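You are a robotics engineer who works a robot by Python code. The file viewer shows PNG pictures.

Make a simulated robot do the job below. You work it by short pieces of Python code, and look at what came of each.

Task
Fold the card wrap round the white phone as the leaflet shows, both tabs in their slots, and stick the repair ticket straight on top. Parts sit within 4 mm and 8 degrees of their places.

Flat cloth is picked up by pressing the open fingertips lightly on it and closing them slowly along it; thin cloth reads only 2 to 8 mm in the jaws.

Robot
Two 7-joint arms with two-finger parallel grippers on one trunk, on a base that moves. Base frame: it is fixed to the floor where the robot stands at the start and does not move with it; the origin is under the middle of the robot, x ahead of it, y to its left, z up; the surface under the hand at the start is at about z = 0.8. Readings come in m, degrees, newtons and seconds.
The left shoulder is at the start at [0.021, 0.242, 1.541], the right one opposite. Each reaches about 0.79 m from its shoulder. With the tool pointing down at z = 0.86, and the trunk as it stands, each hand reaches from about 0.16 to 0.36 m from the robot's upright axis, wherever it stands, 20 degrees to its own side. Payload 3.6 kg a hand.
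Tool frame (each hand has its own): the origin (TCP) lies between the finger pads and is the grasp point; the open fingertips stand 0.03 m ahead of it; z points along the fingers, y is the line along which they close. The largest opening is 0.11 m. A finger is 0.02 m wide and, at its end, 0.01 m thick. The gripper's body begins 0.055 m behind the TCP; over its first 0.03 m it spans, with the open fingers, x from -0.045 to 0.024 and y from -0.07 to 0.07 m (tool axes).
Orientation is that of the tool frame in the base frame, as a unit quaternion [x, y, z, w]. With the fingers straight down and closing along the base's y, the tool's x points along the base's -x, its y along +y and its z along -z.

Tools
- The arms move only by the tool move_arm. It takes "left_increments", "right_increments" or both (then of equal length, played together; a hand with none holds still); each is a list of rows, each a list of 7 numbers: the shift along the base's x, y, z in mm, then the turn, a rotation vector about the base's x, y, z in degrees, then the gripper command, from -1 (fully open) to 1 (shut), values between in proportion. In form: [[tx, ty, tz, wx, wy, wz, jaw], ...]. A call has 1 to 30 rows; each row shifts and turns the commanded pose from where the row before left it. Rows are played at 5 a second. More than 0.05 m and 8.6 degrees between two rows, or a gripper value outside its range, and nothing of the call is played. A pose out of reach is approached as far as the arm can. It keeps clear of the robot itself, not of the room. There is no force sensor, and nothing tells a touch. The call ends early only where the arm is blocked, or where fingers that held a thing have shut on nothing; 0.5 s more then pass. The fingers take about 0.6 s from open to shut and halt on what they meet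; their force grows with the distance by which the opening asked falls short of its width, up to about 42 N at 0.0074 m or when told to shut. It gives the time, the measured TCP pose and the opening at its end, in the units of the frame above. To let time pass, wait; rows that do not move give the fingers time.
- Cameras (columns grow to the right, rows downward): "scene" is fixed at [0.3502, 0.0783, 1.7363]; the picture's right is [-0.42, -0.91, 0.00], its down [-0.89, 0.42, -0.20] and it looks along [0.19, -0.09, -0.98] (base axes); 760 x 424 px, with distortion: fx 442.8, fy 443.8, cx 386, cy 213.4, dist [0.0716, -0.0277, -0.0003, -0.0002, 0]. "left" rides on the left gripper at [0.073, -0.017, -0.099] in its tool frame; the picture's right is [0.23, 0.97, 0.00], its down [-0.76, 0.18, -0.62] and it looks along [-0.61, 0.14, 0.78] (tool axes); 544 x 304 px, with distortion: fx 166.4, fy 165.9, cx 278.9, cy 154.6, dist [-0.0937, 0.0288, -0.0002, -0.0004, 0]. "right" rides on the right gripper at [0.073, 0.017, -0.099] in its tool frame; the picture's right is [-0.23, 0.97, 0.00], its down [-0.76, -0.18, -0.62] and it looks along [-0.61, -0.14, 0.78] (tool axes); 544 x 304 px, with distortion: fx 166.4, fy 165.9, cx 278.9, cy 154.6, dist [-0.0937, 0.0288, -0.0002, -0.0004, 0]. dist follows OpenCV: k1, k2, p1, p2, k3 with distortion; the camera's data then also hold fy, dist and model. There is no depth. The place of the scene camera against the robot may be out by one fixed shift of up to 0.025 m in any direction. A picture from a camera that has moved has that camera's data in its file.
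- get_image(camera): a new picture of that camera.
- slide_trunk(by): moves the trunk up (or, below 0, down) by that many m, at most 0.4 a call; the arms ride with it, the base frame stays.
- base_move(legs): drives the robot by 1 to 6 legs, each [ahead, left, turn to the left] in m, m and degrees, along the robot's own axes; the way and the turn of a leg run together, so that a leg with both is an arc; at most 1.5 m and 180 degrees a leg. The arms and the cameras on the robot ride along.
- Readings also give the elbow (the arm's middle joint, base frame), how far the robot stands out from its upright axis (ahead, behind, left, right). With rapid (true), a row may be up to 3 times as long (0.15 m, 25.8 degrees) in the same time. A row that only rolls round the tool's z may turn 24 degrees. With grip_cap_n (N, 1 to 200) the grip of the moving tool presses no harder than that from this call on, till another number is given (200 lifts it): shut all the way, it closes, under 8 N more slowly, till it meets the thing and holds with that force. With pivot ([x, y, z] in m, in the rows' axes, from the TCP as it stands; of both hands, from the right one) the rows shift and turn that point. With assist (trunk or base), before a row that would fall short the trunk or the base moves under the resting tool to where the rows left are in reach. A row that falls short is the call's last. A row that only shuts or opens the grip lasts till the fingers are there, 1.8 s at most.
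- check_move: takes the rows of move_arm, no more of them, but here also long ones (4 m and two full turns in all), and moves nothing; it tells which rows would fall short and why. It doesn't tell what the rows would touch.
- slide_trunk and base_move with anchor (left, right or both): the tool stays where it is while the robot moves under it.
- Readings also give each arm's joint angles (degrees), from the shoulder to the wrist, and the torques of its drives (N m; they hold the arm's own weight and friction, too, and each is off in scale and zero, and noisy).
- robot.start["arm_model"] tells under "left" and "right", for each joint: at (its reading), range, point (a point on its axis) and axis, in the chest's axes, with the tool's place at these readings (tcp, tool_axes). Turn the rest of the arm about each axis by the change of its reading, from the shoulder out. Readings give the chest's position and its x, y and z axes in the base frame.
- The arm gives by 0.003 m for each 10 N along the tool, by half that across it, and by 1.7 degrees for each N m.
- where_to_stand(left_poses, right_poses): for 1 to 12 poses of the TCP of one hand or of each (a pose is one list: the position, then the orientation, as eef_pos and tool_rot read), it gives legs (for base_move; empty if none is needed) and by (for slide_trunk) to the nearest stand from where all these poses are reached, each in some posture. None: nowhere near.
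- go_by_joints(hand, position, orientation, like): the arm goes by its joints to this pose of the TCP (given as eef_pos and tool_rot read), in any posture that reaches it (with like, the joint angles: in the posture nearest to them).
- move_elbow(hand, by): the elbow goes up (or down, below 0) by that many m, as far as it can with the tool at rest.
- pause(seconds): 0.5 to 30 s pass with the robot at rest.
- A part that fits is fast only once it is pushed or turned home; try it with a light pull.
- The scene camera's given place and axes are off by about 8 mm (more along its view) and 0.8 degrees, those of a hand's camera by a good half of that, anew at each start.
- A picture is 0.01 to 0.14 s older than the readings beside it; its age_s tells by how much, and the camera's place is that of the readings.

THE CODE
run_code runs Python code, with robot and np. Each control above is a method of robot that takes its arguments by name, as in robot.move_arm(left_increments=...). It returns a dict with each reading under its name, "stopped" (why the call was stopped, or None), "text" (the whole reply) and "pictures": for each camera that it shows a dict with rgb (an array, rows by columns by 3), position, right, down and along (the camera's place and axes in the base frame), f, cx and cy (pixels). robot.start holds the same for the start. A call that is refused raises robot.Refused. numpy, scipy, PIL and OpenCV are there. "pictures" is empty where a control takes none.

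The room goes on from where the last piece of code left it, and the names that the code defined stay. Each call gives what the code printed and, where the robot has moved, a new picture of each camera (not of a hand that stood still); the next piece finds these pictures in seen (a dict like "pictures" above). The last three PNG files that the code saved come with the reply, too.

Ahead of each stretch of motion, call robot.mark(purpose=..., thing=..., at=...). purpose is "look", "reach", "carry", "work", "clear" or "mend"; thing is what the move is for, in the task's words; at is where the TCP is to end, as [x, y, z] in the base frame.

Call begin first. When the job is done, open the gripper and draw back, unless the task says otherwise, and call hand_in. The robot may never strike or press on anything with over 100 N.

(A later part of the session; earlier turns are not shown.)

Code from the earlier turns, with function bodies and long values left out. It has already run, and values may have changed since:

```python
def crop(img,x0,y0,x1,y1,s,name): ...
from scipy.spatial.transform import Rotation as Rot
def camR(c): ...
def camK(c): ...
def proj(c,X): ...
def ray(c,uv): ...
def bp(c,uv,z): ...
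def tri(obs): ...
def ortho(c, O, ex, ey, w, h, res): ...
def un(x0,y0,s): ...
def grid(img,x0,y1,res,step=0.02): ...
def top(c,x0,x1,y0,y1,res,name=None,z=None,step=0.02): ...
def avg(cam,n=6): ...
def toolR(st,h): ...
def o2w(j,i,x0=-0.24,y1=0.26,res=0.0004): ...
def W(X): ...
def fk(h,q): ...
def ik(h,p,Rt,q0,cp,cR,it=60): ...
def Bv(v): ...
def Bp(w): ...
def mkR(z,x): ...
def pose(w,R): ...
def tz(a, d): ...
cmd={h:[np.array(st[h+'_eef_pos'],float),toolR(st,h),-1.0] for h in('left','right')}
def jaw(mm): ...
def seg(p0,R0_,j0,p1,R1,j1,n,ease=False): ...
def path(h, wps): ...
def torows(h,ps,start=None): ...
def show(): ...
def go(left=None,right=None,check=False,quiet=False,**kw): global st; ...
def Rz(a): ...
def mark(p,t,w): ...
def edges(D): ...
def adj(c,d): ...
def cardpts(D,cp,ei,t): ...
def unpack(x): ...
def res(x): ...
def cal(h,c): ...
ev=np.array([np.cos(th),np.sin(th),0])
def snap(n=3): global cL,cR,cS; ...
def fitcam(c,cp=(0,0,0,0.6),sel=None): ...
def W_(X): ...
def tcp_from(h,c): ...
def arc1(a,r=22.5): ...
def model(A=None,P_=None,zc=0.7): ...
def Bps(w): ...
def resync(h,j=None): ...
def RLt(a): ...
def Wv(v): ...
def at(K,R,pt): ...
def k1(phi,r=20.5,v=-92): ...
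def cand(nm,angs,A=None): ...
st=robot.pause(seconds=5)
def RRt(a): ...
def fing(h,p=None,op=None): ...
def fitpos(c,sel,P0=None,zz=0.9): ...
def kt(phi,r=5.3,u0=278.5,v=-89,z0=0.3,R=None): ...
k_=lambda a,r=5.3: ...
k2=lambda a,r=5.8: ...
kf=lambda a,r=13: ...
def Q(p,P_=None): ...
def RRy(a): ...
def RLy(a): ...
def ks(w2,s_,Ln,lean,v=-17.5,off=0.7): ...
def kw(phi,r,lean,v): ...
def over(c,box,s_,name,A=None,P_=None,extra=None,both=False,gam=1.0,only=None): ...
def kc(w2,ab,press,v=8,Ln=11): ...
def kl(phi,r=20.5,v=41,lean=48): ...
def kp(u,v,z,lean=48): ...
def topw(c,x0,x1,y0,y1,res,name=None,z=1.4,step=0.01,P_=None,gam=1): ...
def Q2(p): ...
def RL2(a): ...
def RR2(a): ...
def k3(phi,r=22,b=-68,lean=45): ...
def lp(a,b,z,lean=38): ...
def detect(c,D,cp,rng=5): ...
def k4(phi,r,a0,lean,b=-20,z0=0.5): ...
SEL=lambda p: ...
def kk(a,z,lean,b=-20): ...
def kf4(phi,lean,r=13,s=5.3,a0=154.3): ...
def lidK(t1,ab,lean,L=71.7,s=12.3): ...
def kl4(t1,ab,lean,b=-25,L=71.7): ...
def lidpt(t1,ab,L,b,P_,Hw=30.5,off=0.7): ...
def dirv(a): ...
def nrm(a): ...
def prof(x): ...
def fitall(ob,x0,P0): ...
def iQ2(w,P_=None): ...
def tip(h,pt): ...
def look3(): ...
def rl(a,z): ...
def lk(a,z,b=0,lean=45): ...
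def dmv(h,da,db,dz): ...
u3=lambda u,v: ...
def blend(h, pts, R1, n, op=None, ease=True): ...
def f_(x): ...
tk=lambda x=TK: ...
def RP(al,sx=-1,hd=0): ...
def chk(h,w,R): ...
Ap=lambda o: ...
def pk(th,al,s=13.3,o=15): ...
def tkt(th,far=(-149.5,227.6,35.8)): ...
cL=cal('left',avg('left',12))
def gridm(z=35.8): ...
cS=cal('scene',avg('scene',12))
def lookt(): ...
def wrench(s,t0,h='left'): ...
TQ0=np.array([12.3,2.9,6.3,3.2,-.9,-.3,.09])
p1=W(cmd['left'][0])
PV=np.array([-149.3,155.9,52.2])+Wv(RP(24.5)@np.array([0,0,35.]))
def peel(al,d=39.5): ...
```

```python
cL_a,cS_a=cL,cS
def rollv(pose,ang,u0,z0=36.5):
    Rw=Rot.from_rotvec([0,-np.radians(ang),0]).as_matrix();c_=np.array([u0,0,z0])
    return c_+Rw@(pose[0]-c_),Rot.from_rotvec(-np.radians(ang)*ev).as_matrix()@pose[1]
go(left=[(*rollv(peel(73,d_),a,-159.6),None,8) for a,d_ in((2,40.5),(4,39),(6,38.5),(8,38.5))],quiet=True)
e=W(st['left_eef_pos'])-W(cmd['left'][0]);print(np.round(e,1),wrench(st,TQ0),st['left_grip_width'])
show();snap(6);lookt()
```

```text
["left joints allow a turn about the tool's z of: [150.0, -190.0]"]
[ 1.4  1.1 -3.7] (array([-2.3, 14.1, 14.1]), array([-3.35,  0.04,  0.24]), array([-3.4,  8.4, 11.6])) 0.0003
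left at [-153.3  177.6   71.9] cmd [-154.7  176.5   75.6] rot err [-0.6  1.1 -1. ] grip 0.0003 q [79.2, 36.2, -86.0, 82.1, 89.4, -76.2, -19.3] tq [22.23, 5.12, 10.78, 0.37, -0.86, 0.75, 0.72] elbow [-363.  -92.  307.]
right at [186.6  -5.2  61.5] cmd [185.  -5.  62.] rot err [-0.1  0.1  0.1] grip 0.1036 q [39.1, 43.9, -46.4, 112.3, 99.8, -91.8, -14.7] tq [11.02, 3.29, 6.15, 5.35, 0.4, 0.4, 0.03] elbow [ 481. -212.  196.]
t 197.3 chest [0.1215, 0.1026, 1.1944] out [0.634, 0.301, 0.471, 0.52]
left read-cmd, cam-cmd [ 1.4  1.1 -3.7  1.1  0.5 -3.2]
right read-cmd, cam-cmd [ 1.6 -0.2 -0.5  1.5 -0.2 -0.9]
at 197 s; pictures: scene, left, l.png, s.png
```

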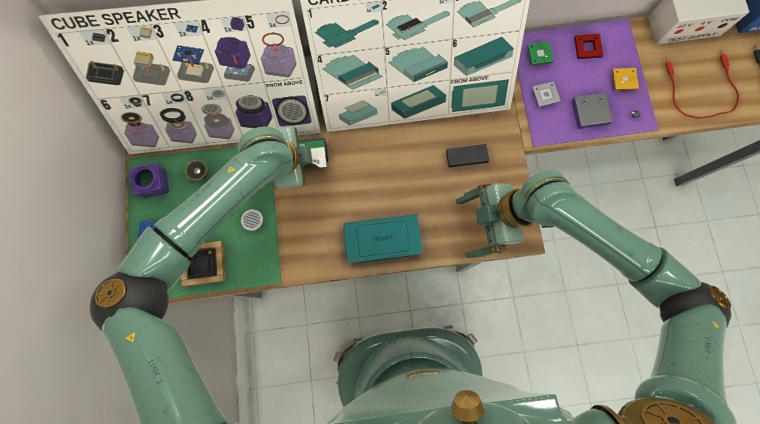

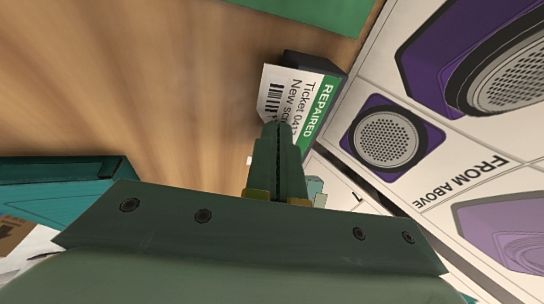

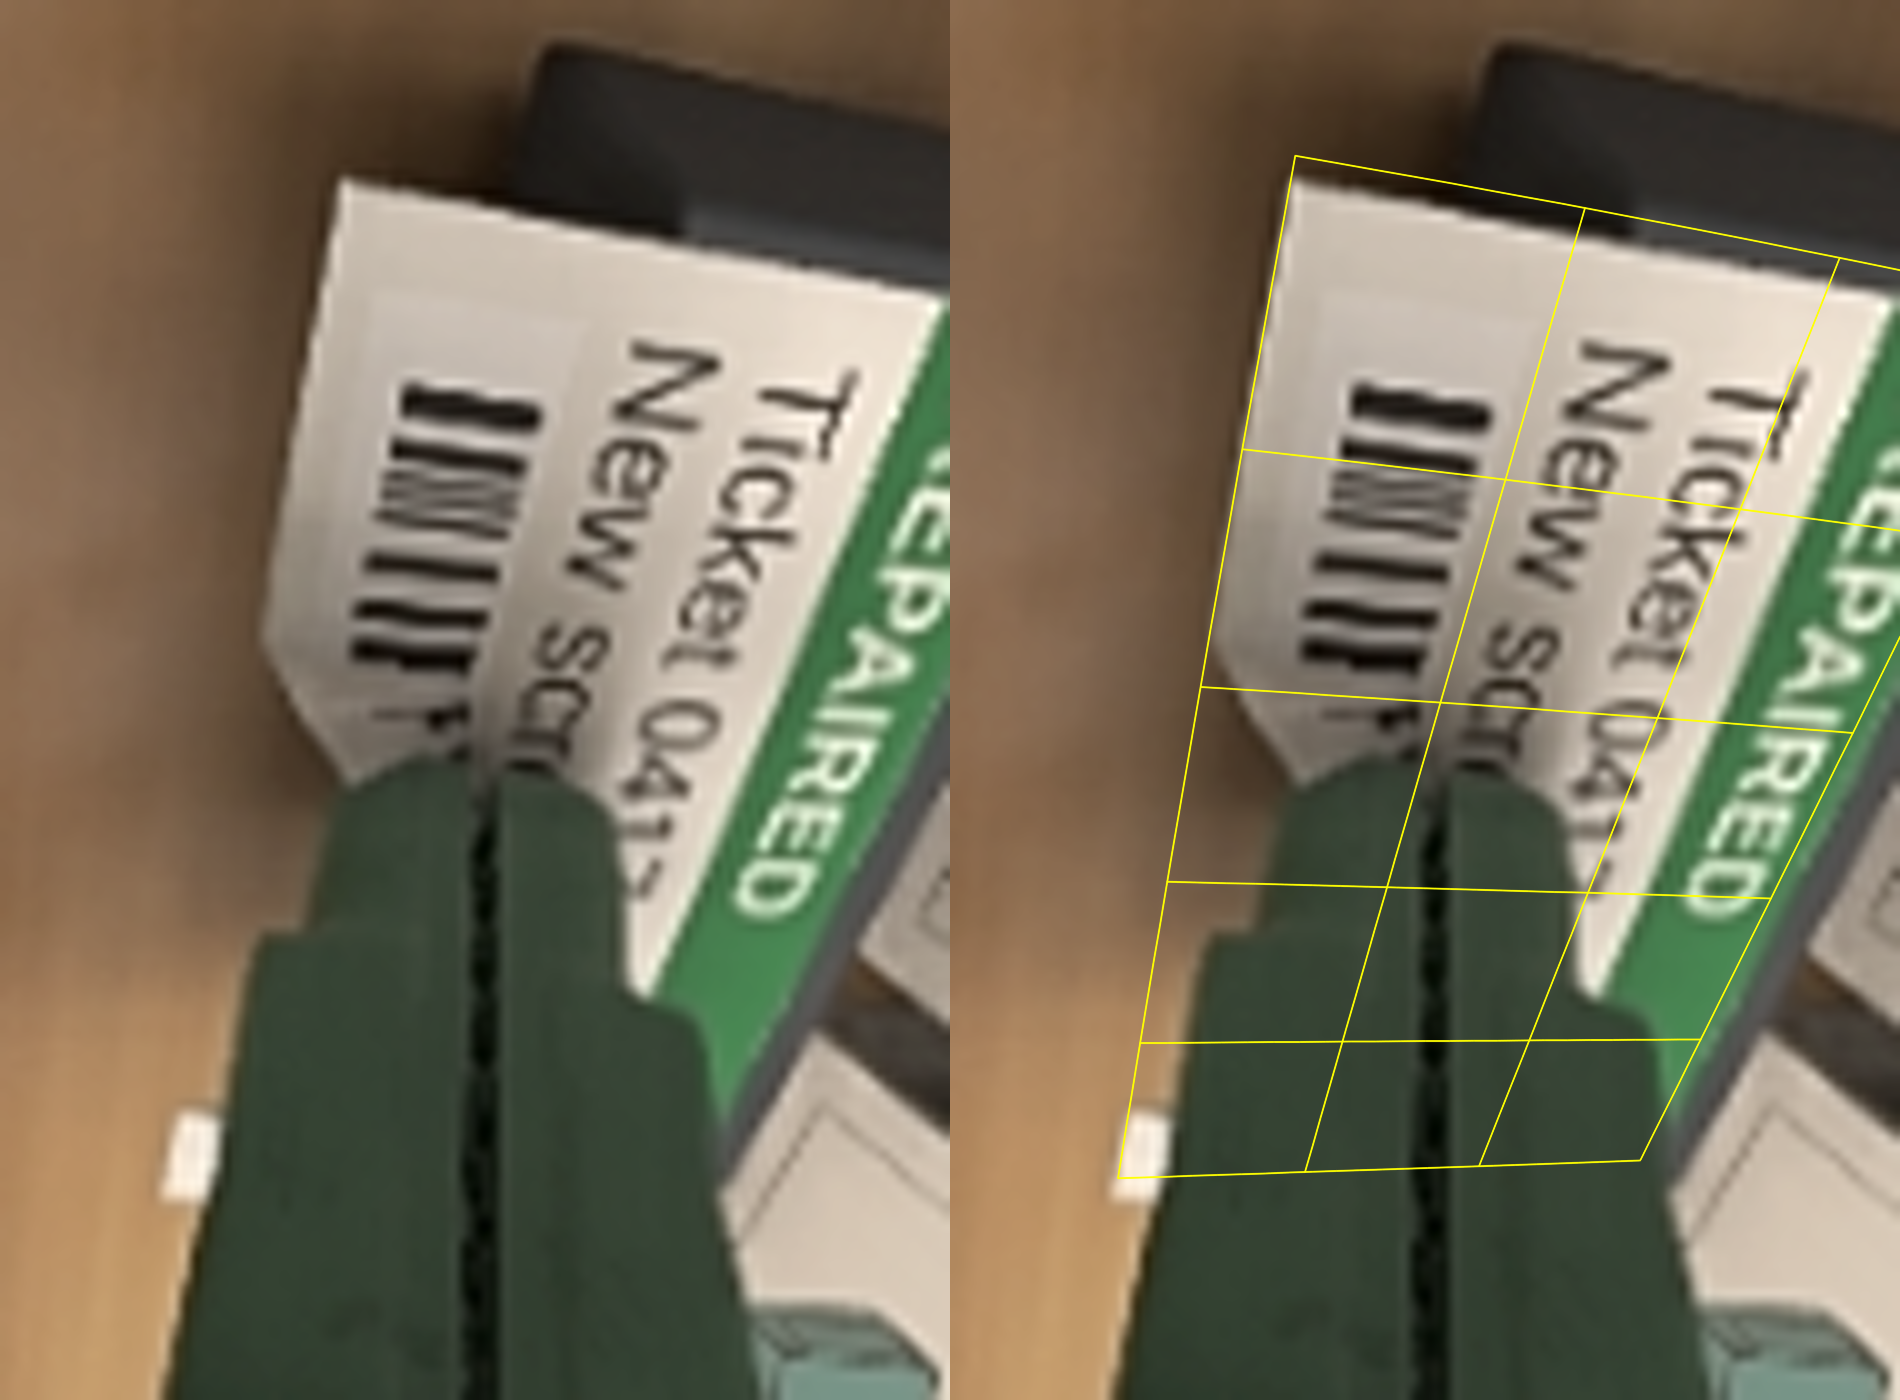

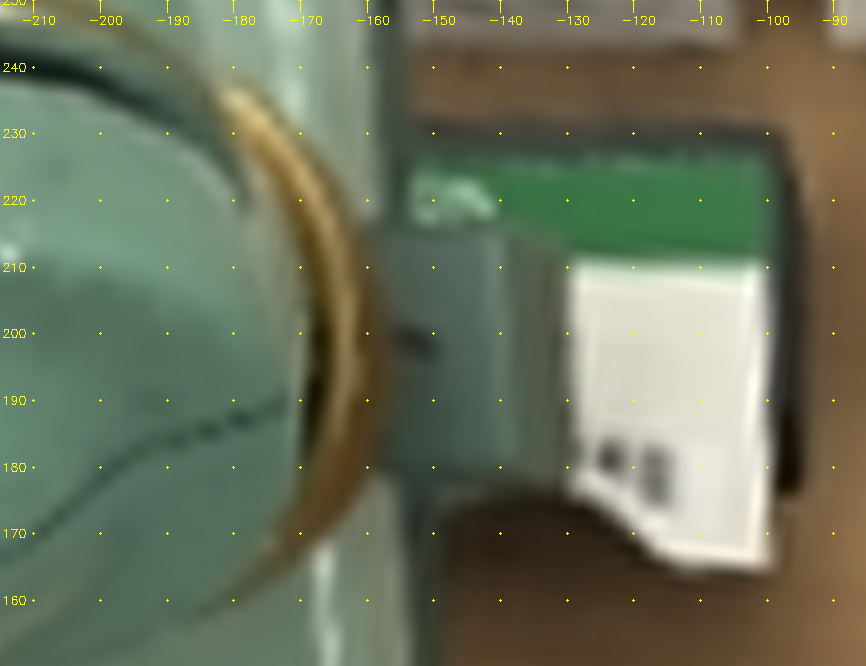

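```python
Rl_=toolR(st,'left');pl_=np.array(st['left_eef_pos'])
o=Rl_.T@(cL['position']-pl_)*1000;print(o)
for uv in[(51,241),(121,178),(413,219),(449,273),(0,286),(470,303)]:
    d=Rl_.T@ray(cL,uv)[0]
    print(uv,'z=-55',np.round(o+d*(-55-o[2])/d[2],1),'x=24',np.round(o+d*(24-o[0])/d[0],1))
crop(cS['rgb'],440,160,570,280,8,'s.png')
Rr_=toolR(st,'right');pr_=np.array(st['right_eef_pos'])
ex={'b%d'%i:np.array([W(pr_+Rr_@np.array(q)/1000) for q in[(-24,-y,-55),(-24,y,-55),(-24,y,-125),(-24,-y,-125)]]) for i,y in enumerate((58,70))}
over(cS,(440,160,570,280),8,'s.png',only=[],extra=ex)
```

```text
[ 68.9311 -13.8521 -90.3308]
(51, 241) z=-55 [ -41.6 -109.2  -55. ] x=24 [ 24.  -52.6 -76. ]
(121, 178) z=-55 [ 19.7 -56.  -55. ] x=24 [ 24.  -52.4 -58.1]
(413, 219) z=-55 [ 19.3  57.9 -55. ] x=24 [ 24.   51.1 -58.3]
(449, 273) z=-55 [-44.7 149.5 -55. ] x=24 [ 24.   50.7 -76.4]
(0, 286) z=-55 [-123.6 -175.9  -55. ] x=24 [ 24.  -51.7 -82.1]
(470, 303) z=-55 [-136.7  279.   -55. ] x=24 [ 24.   50.2 -82.6]
at 197 s; pictures: s.png
```

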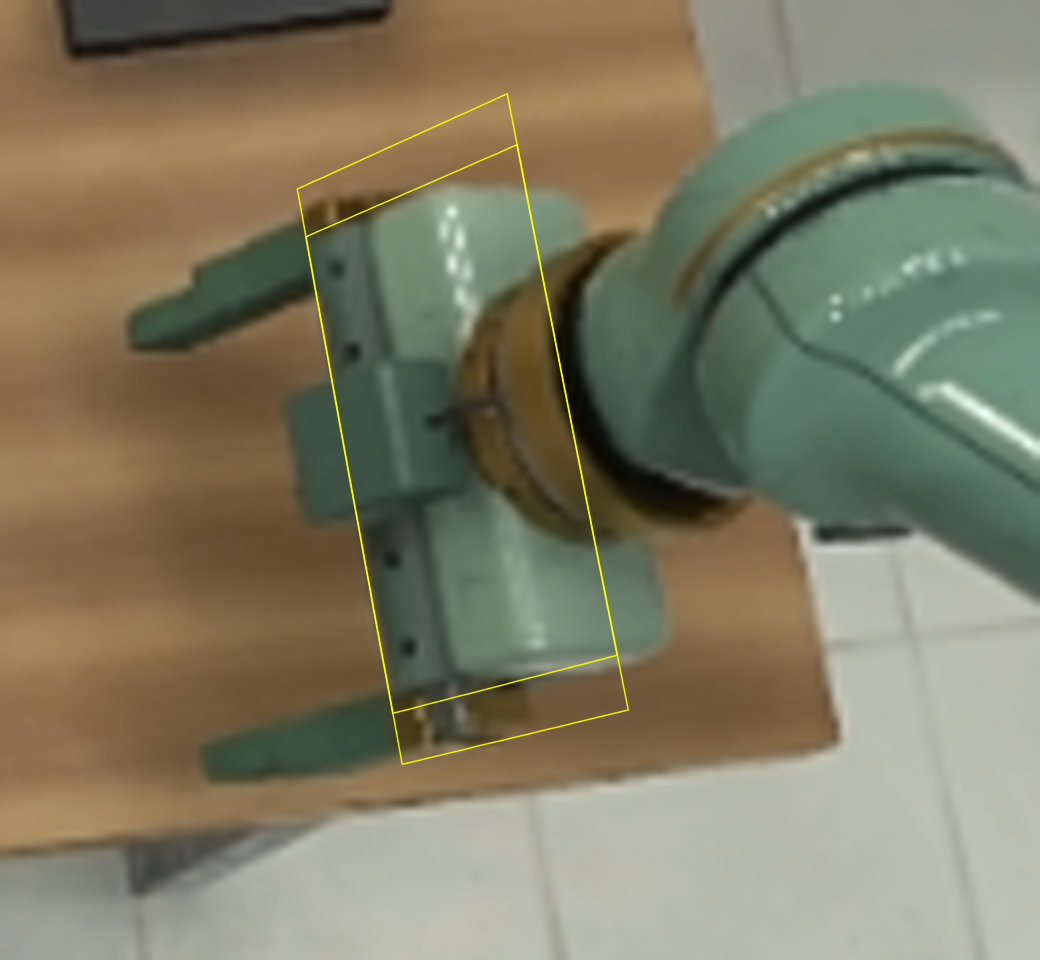

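```python
PV=np.array([-149.5,187.2,37.5])
lf=[(*rollv(peel(71,35.5),6,-159.6),None,8),(*rollv(peel(67,35.5),3,-159.6),12.5,8)]+[(*peel(a,d_),12.5,9) for a,d_ in((60,37),(53,37),(46,36.5),(39,36),(32,35),(26,34),(21,32.5),(18,30.5),(17,29),(17,27.7))]
mark('mend','repair ticket',lf[-1][0])
go(left=lf,grip_cap_n=200)
print(wrench(st,TQ0))
snap(6);lookt()
```

```text
["left joints allow a turn about the tool's z of: [250.0, -240.0]"]
left at [-150.2  161.    46.8] cmd [-149.5  160.7   45.6] rot err [0.2 0.  0. ] grip 0.0121 q [57.8, 39.3, -92.0, 97.1, -7.8, -73.2, 36.5] tq [13.26, 2.73, 5.95, 3.53, -0.91, -0.35, 0.06] elbow [-379. -149.  223.]
right at [184.9  -5.5  62.9] cmd [185.  -5.  62.] rot err [-0.3 -0.1  0.1] grip 0.1036 q [39.1, 43.9, -46.4, 112.2, 99.7, -91.8, -14.7] tq [11.12, 3.65, 6.05, 5.51, 0.4, 0.37, 0.06] elbow [ 481. -212.  196.]
t 200.0 chest [0.1215, 0.1028, 1.1958] out [0.613, 0.301, 0.482, 0.52]
(array([-0.1,  0.5,  1.8]), array([-0.52,  0.24, -0.45]), array([ 0.3, -0.2,  1. ]))
left read-cmd, cam-cmd [-0.7  0.3  1.2 -0.5 -0.5  0. ]
right read-cmd, cam-cmd [-0.1 -0.5  0.9  0.7 -1.1 -1.2]
at 200 s; pictures: scene, left, l.png, s.png
```

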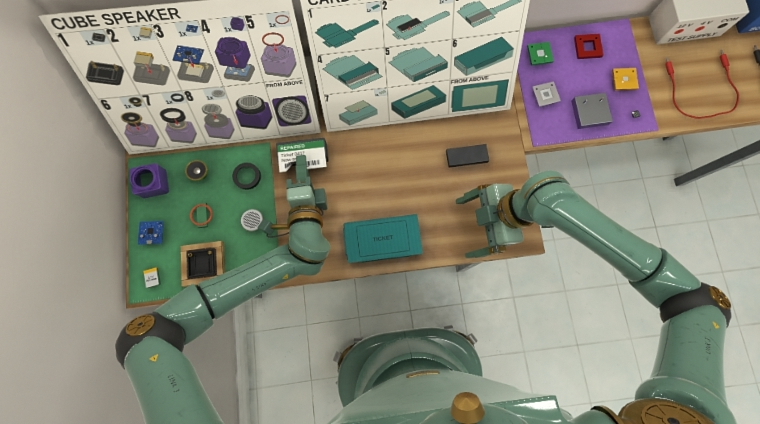

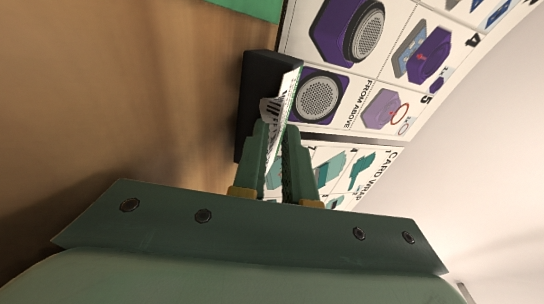

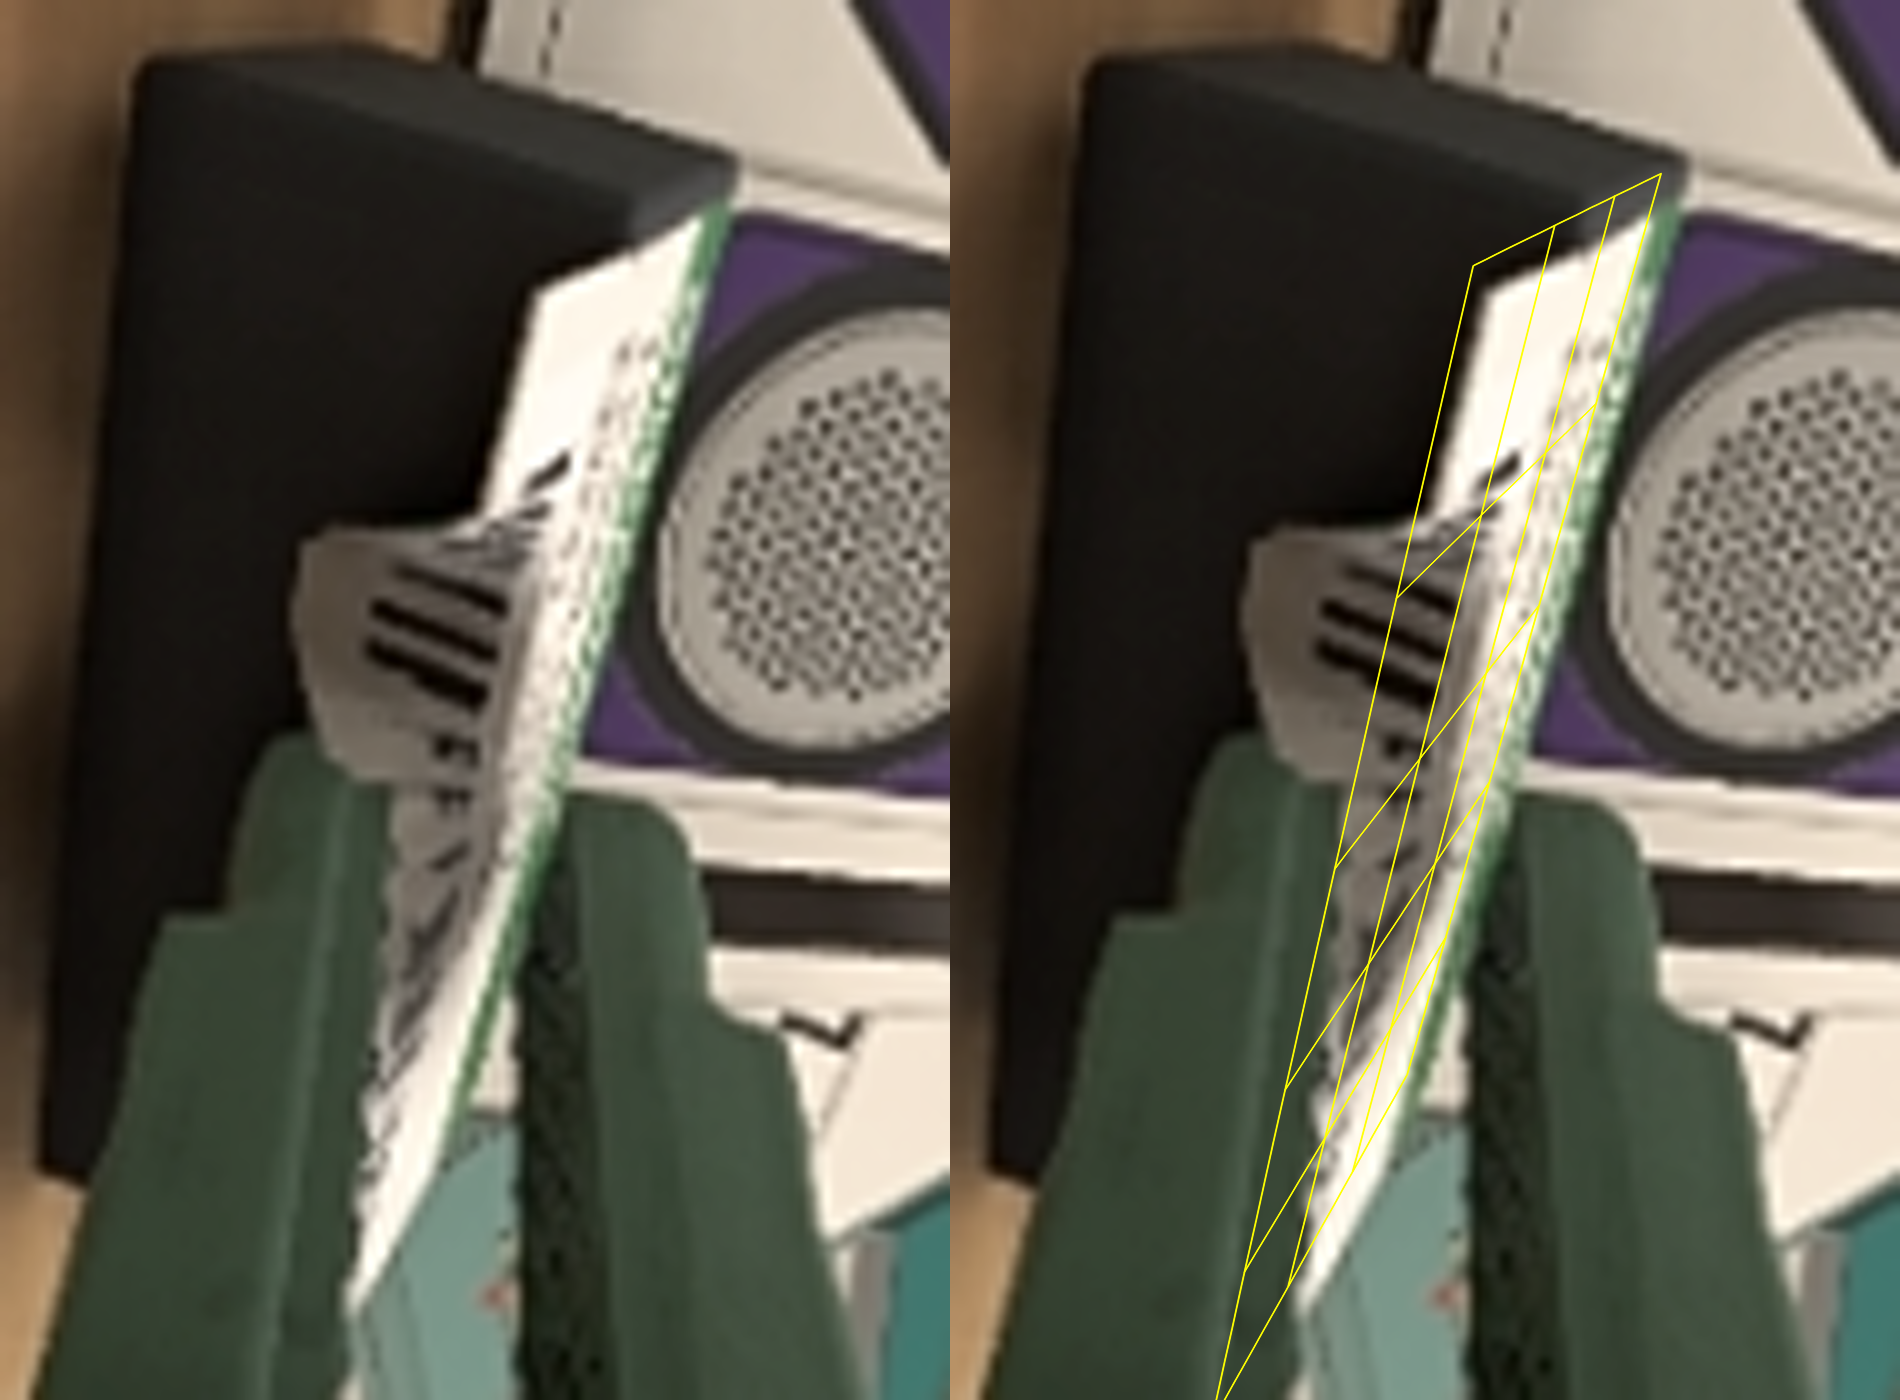

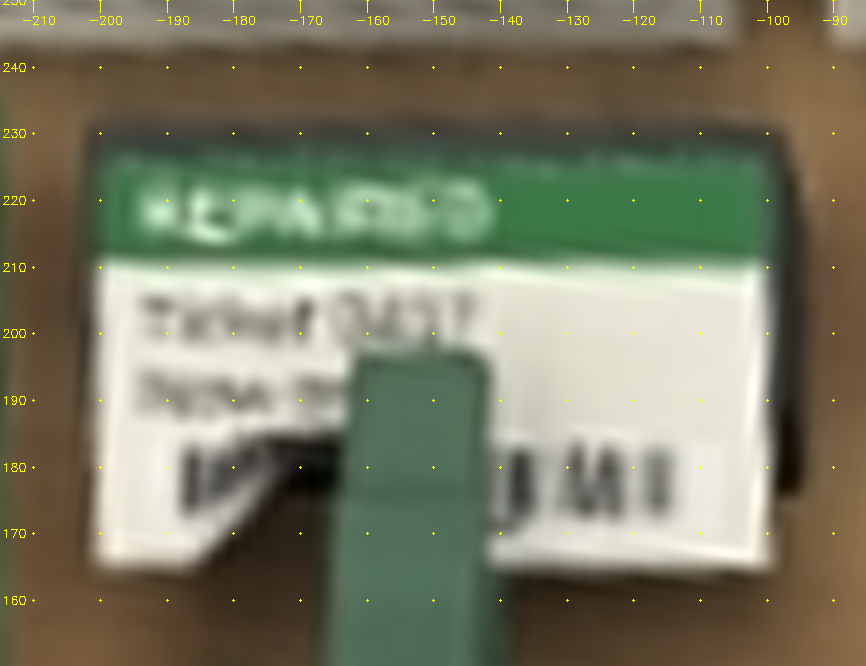

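```python
PV[0]=-147.2
go(left=[(*peel(17,28.5),None,1.3)])
snap(6);lookt()
```

```text
["left joints allow a turn about the tool's z of: [250.0, -240.0]"]
left at [-150.1  161.    47.1] cmd [-147.2  159.9   45.8] rot err [0.1 0.2 0.2] grip 0.0122 q [57.8, 39.2, -91.9, 97.2, -7.5, -73.5, 36.2] tq [12.78, -0.06, 6.46, 4.45, -1.24, 0.03, 0.01] elbow [-376. -148.  225.]
right at [184.7  -5.5  63. ] cmd [185.  -5.  62.] rot err [-0.3 -0.1  0.2] grip 0.1036 q [39.1, 43.9, -46.4, 112.3, 99.7, -91.8, -14.7] tq [11.06, 3.23, 6.18, 5.04, 0.35, 0.41, 0.02] elbow [ 481. -212.  196.]
t 200.6 chest [0.1216, 0.1032, 1.1958] out [0.613, 0.301, 0.482, 0.52]
left read-cmd, cam-cmd [-2.9  1.1  1.3 -2.9  0.7 -0.8]
right read-cmd, cam-cmd [-0.3 -0.5  1.   0.3 -1.1 -1. ]
at 201 s; pictures: scene, l.png, s.png
```

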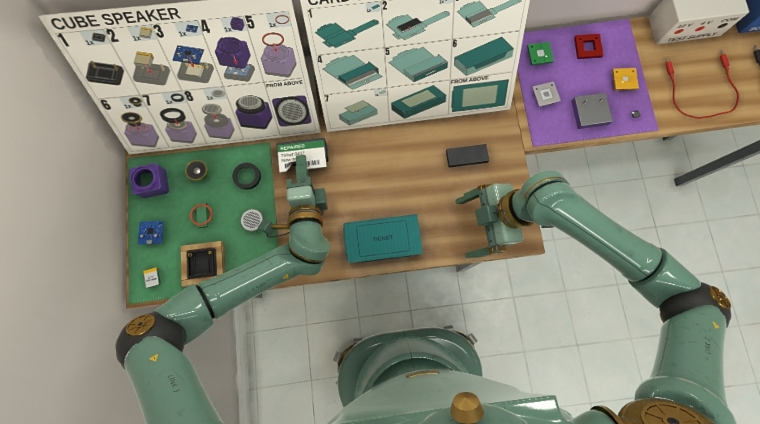

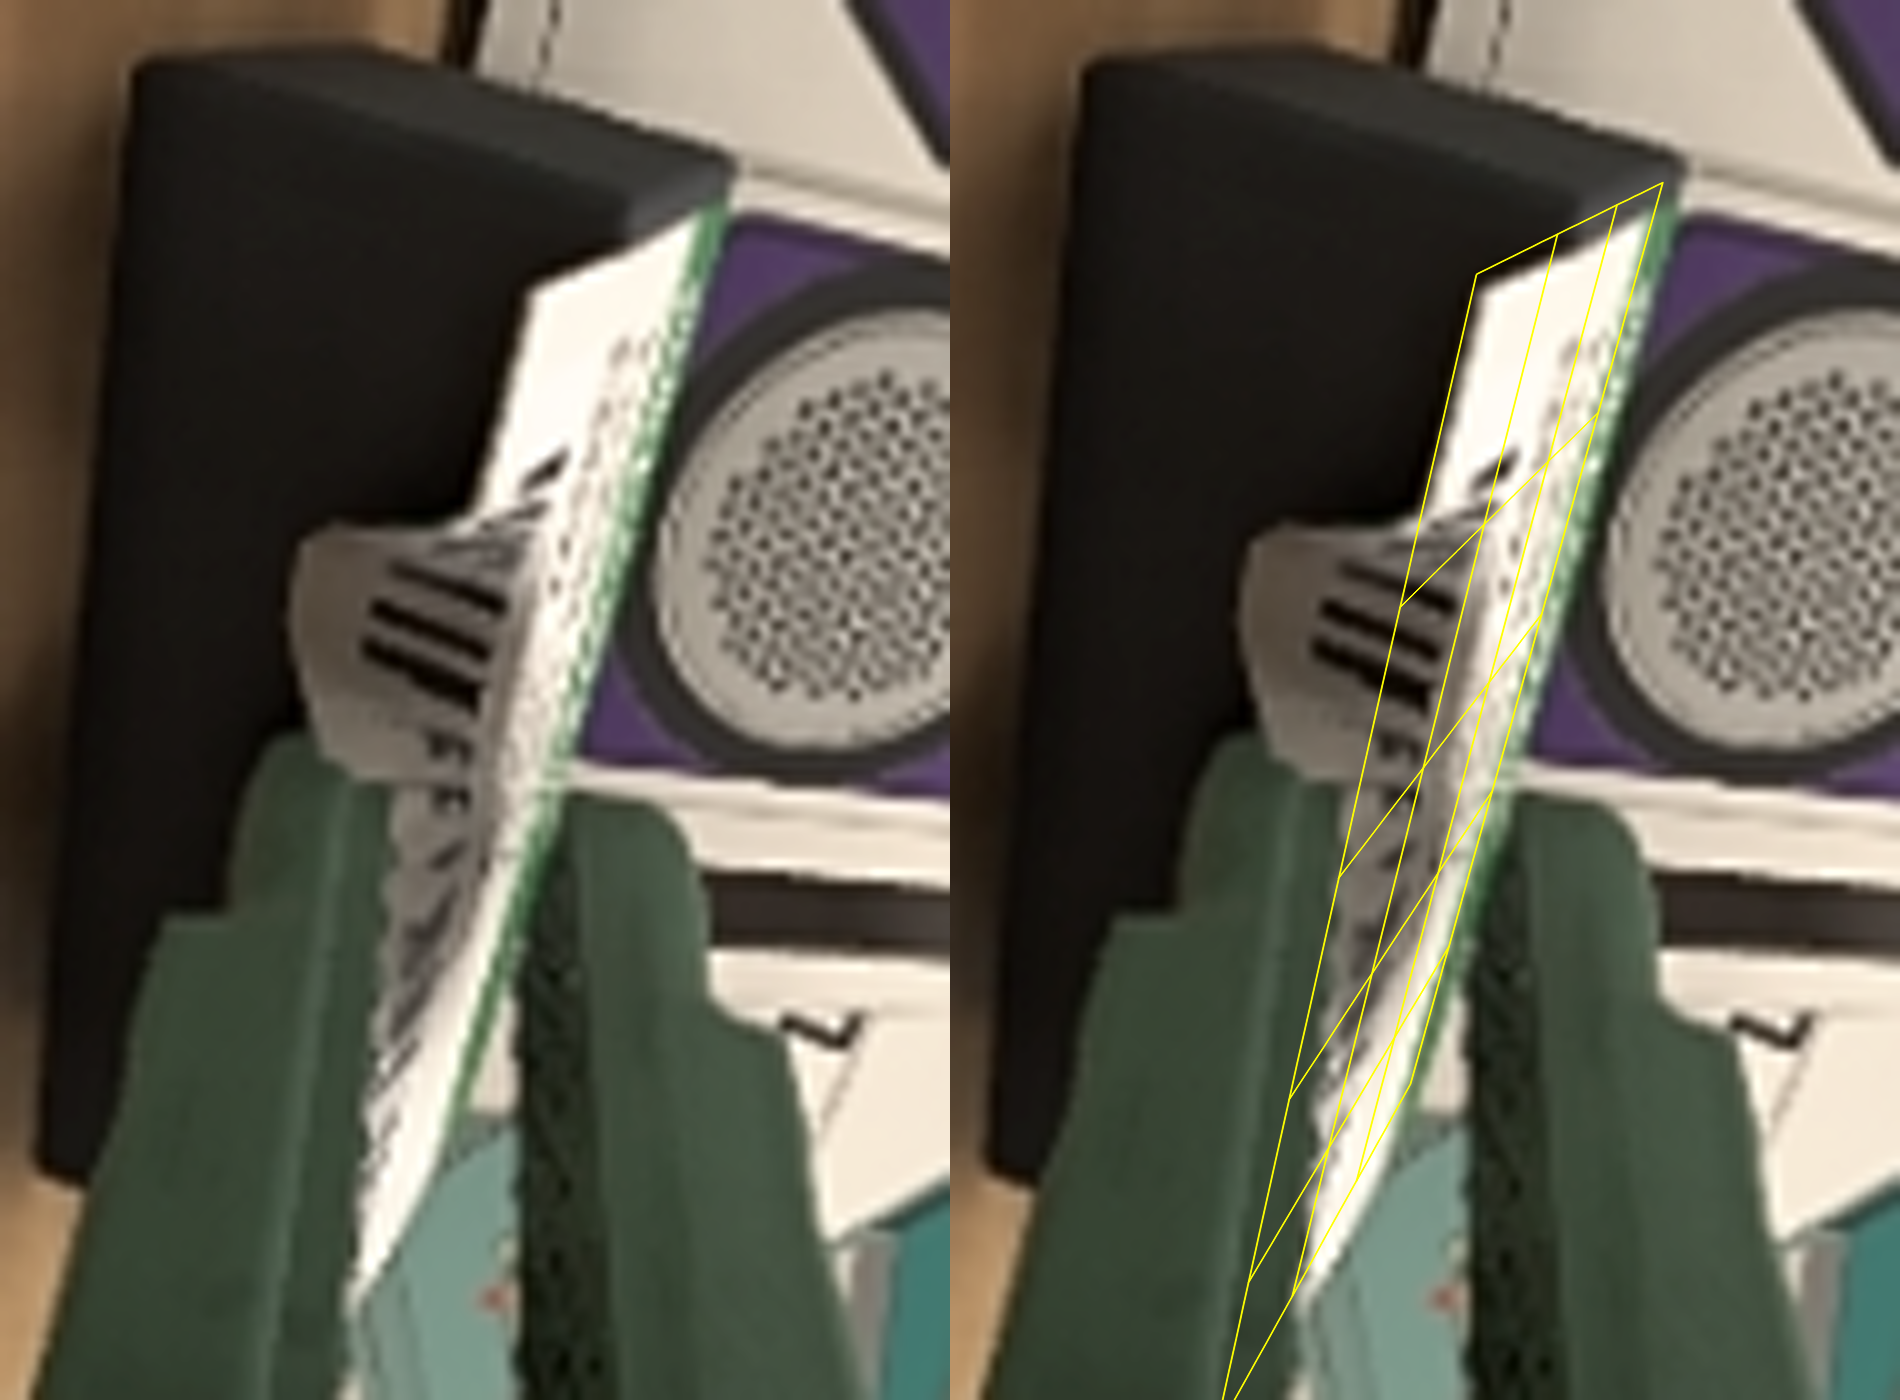

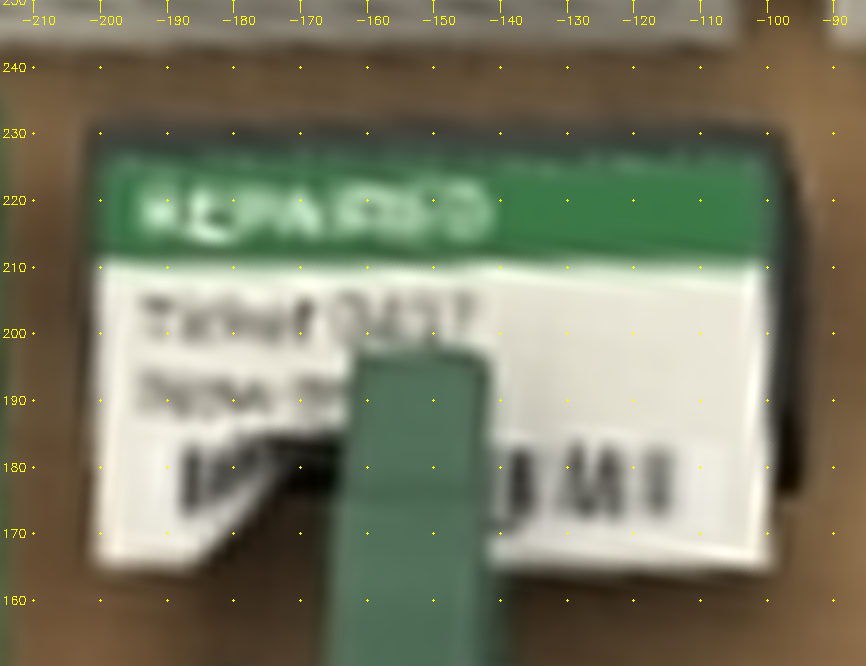

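```python
go(left=[(*peel(17,28.8),19,1.3),(None,None,19,1)])
print(wrench(st,TQ0))
snap(6);lookt()
```

```text
["left joints allow a turn about the tool's z of: [250.0, -240.0]"]
left at [-147.7  161.    46.8] cmd [-147.2  159.7   45.9] rot err [0.1 0.2 0.2] grip 0.0193 q [57.7, 39.0, -91.8, 97.3, -7.3, -73.8, 36.1] tq [12.12, 3.13, 5.64, 3.3, -0.85, -0.24, 0.07] elbow [-378. -149.  223.]
right at [185.1  -5.6  63. ] cmd [185.  -5.  62.] rot err [-0.3 -0.1  0.1] grip 0.1036 q [39.1, 43.9, -46.4, 112.3, 99.7, -91.8, -14.7] tq [11.04, 3.32, 5.96, 5.17, 0.41, 0.4, 0.03] elbow [ 481. -212.  196.]
t 201.4 chest [0.1216, 0.1028, 1.1958] out [0.614, 0.301, 0.48, 0.52]
(array([-0.9, -0.7,  0. ]), array([-0.09,  0.05, -0.47]), array([-0.4, -1.3,  0. ]))
left read-cmd, cam-cmd [-0.5  1.4  0.9 -0.4  0.7  1.8]
right read-cmd, cam-cmd [ 0.1 -0.6  1.   0.8 -1.1 -1.1]
at 201 s; pictures: scene, left, l.png, s.png
```

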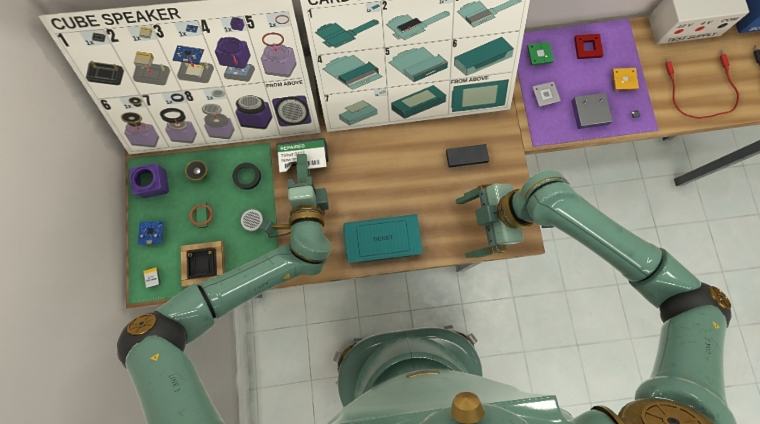

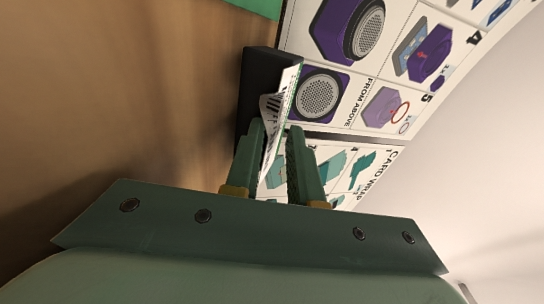

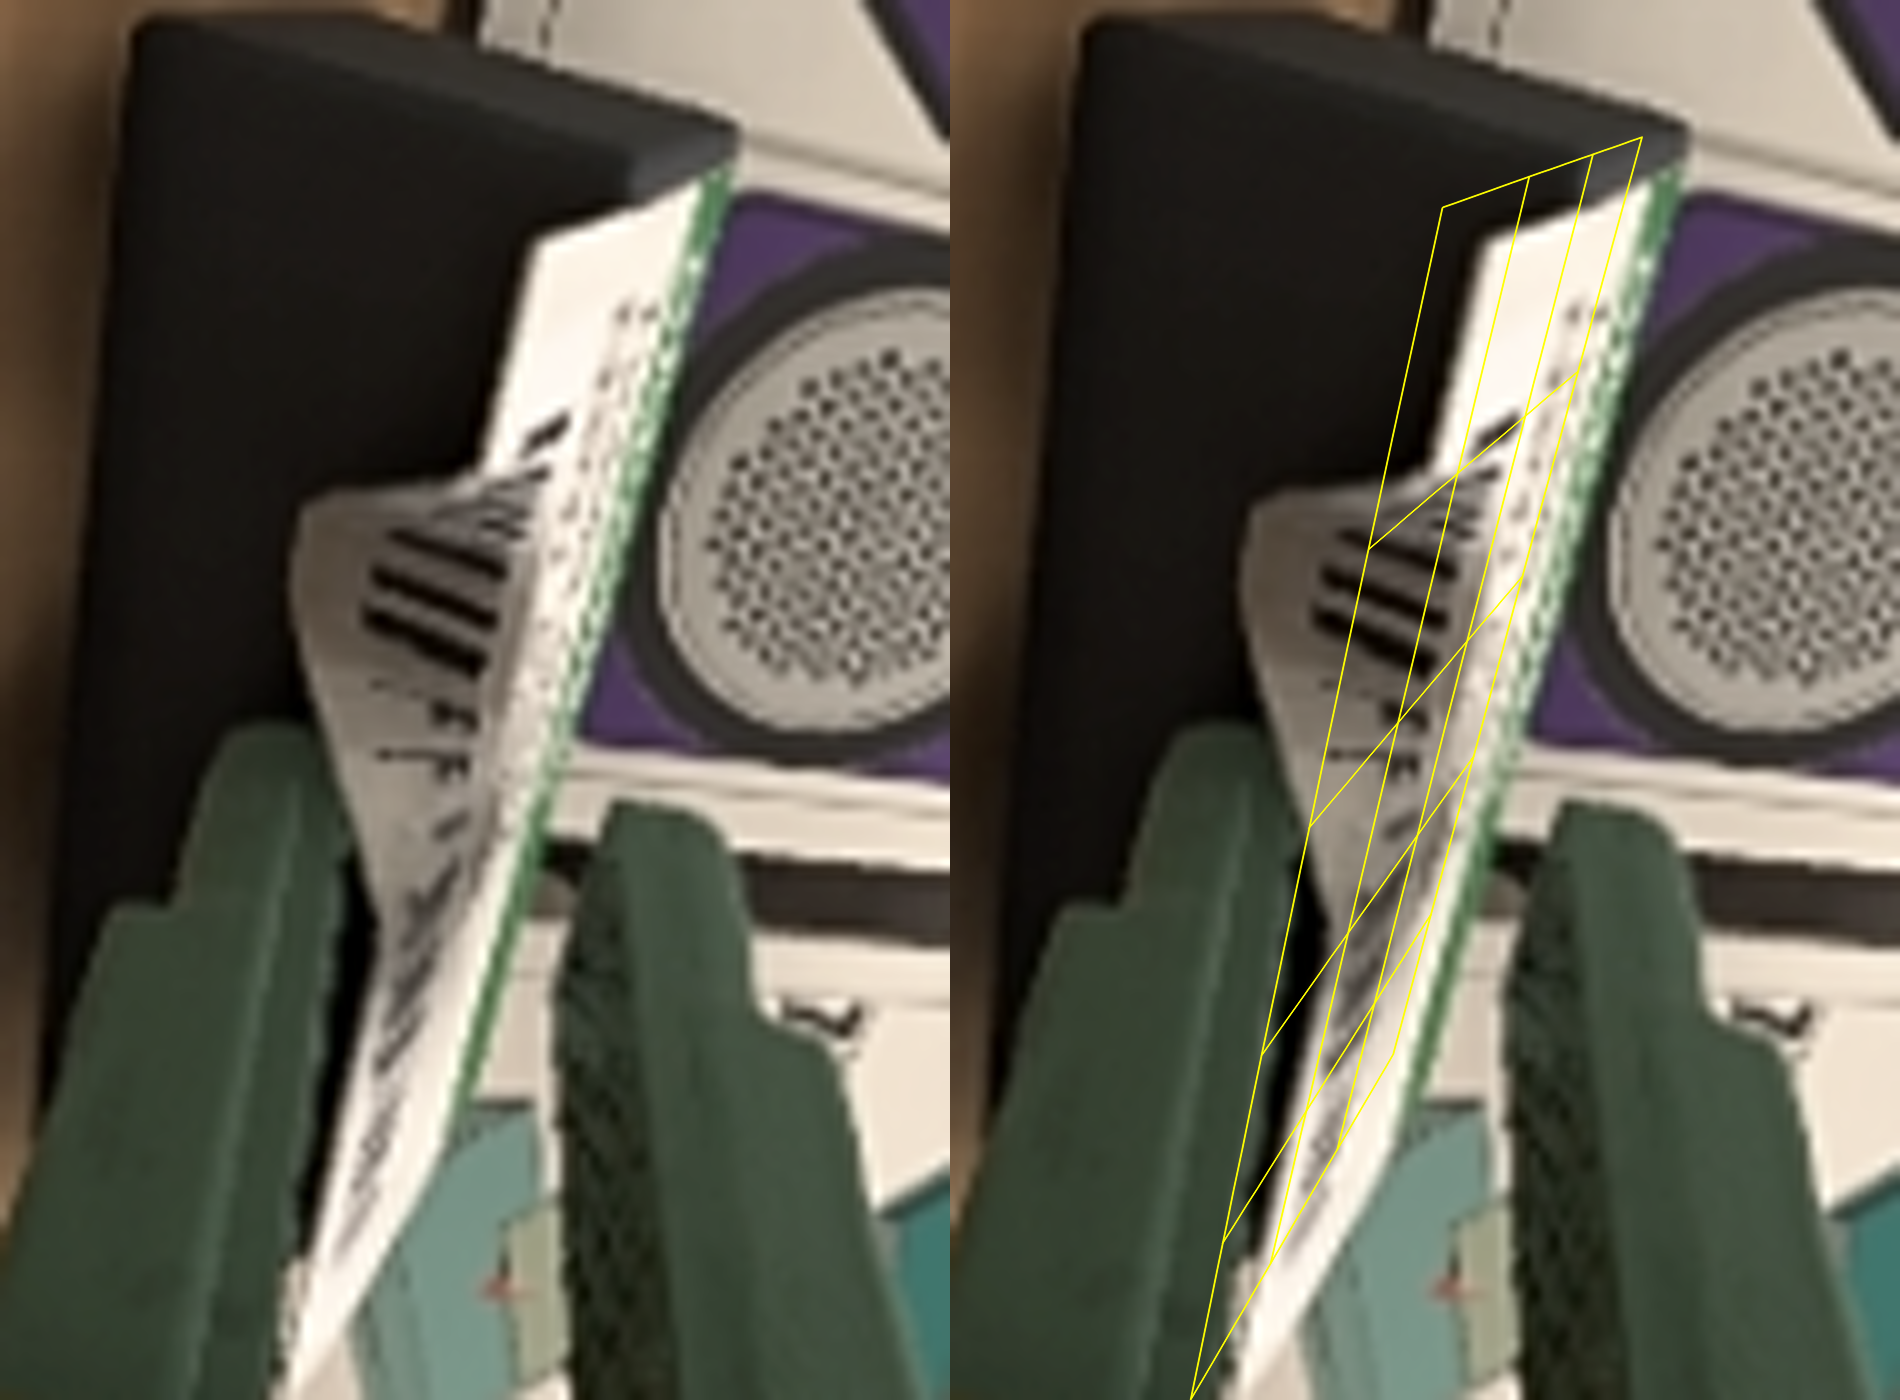

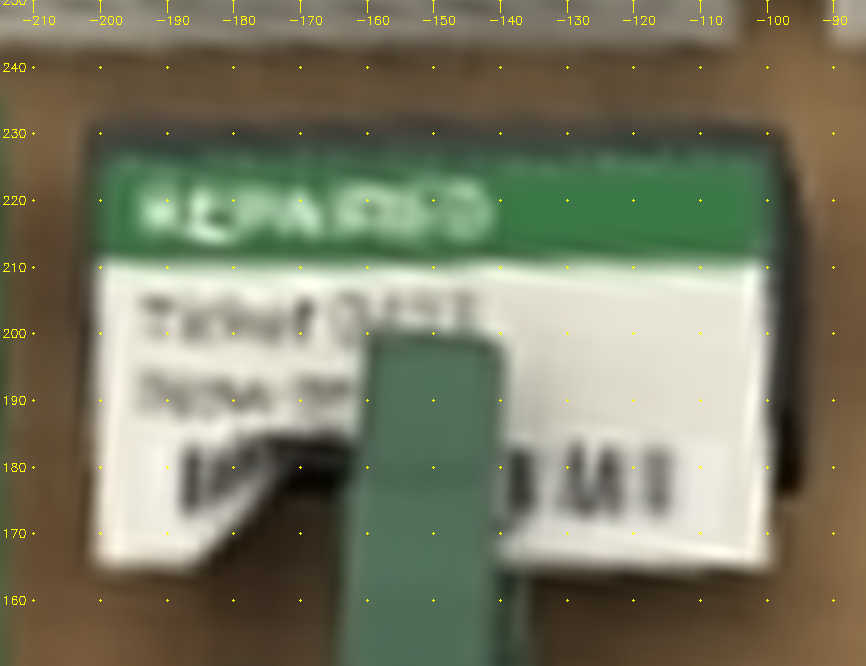

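```python
PV=np.array([-129.2,187.2,37.6])
lf=[(*peel(18,33.5),None,6),(*peel(19,33.5),0,6)]
mark('mend','repair ticket',lf[-1][0])
go(left=lf,grip_cap_n=40)
def rep():
    e=W(st['left_eef_pos'])-W(cmd['left'][0]);print('off',np.round(e,1),'F',wrench(st,TQ0)[2],'grip',st['left_grip_width']);return e
rep()
def pl2(al,dz,du=0,d=33.5): p,R=peel(al,d);return p+[du,0,dz],R
go(left=[(*pl2(20,1.5),None,6),(*pl2(21,3),None,6),(*pl2(22,4.5,-.4),None,6)],quiet=True);rep()
snap(6);lookt()
```

```text
["left joints allow a turn about the tool's z of: [250.0, -230.0]"]
left at [-130.1  156.3   49.3] cmd [-129.2  155.5   48.5] rot err [-0.  -0.   0.2] grip 0.0001 q [57.7, 37.3, -90.6, 98.8, -2.8, -75.9, 33.2] tq [13.32, 1.25, 6.04, 3.44, -1.01, -0.07, 0.09] elbow [-373. -144.  222.]
right at [184.9  -5.5  63. ] cmd [185.  -5.  62.] rot err [-0.3 -0.1  0.1] grip 0.1036 q [39.1, 43.9, -46.4, 112.3, 99.7, -91.8, -14.7] tq [10.74, 3.47, 6.17, 5.3, 0.48, 0.36, 0.01] elbow [ 481. -212.  196.]
t 202.8 chest [0.1215, 0.1029, 1.1958] out [0.607, 0.301, 0.471, 0.52]
off [-0.9  0.8  0.8] F [ 3.   3.4 -1.1] grip 0.0001
["left joints allow a turn about the tool's z of: [250.0, -240.0]"]
off [-0.7  1.  -4.1] F [-0.1  1.5 11.5] grip 0.0
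left read-cmd, cam-cmd [-0.7  1.  -4.1  0.4 -0.1 -4.5]
right read-cmd, cam-cmd [ 0.5 -0.8  0.1  0.7 -0.4 -1.6]
at 204 s; pictures: scene, left, l.png, s.png
```

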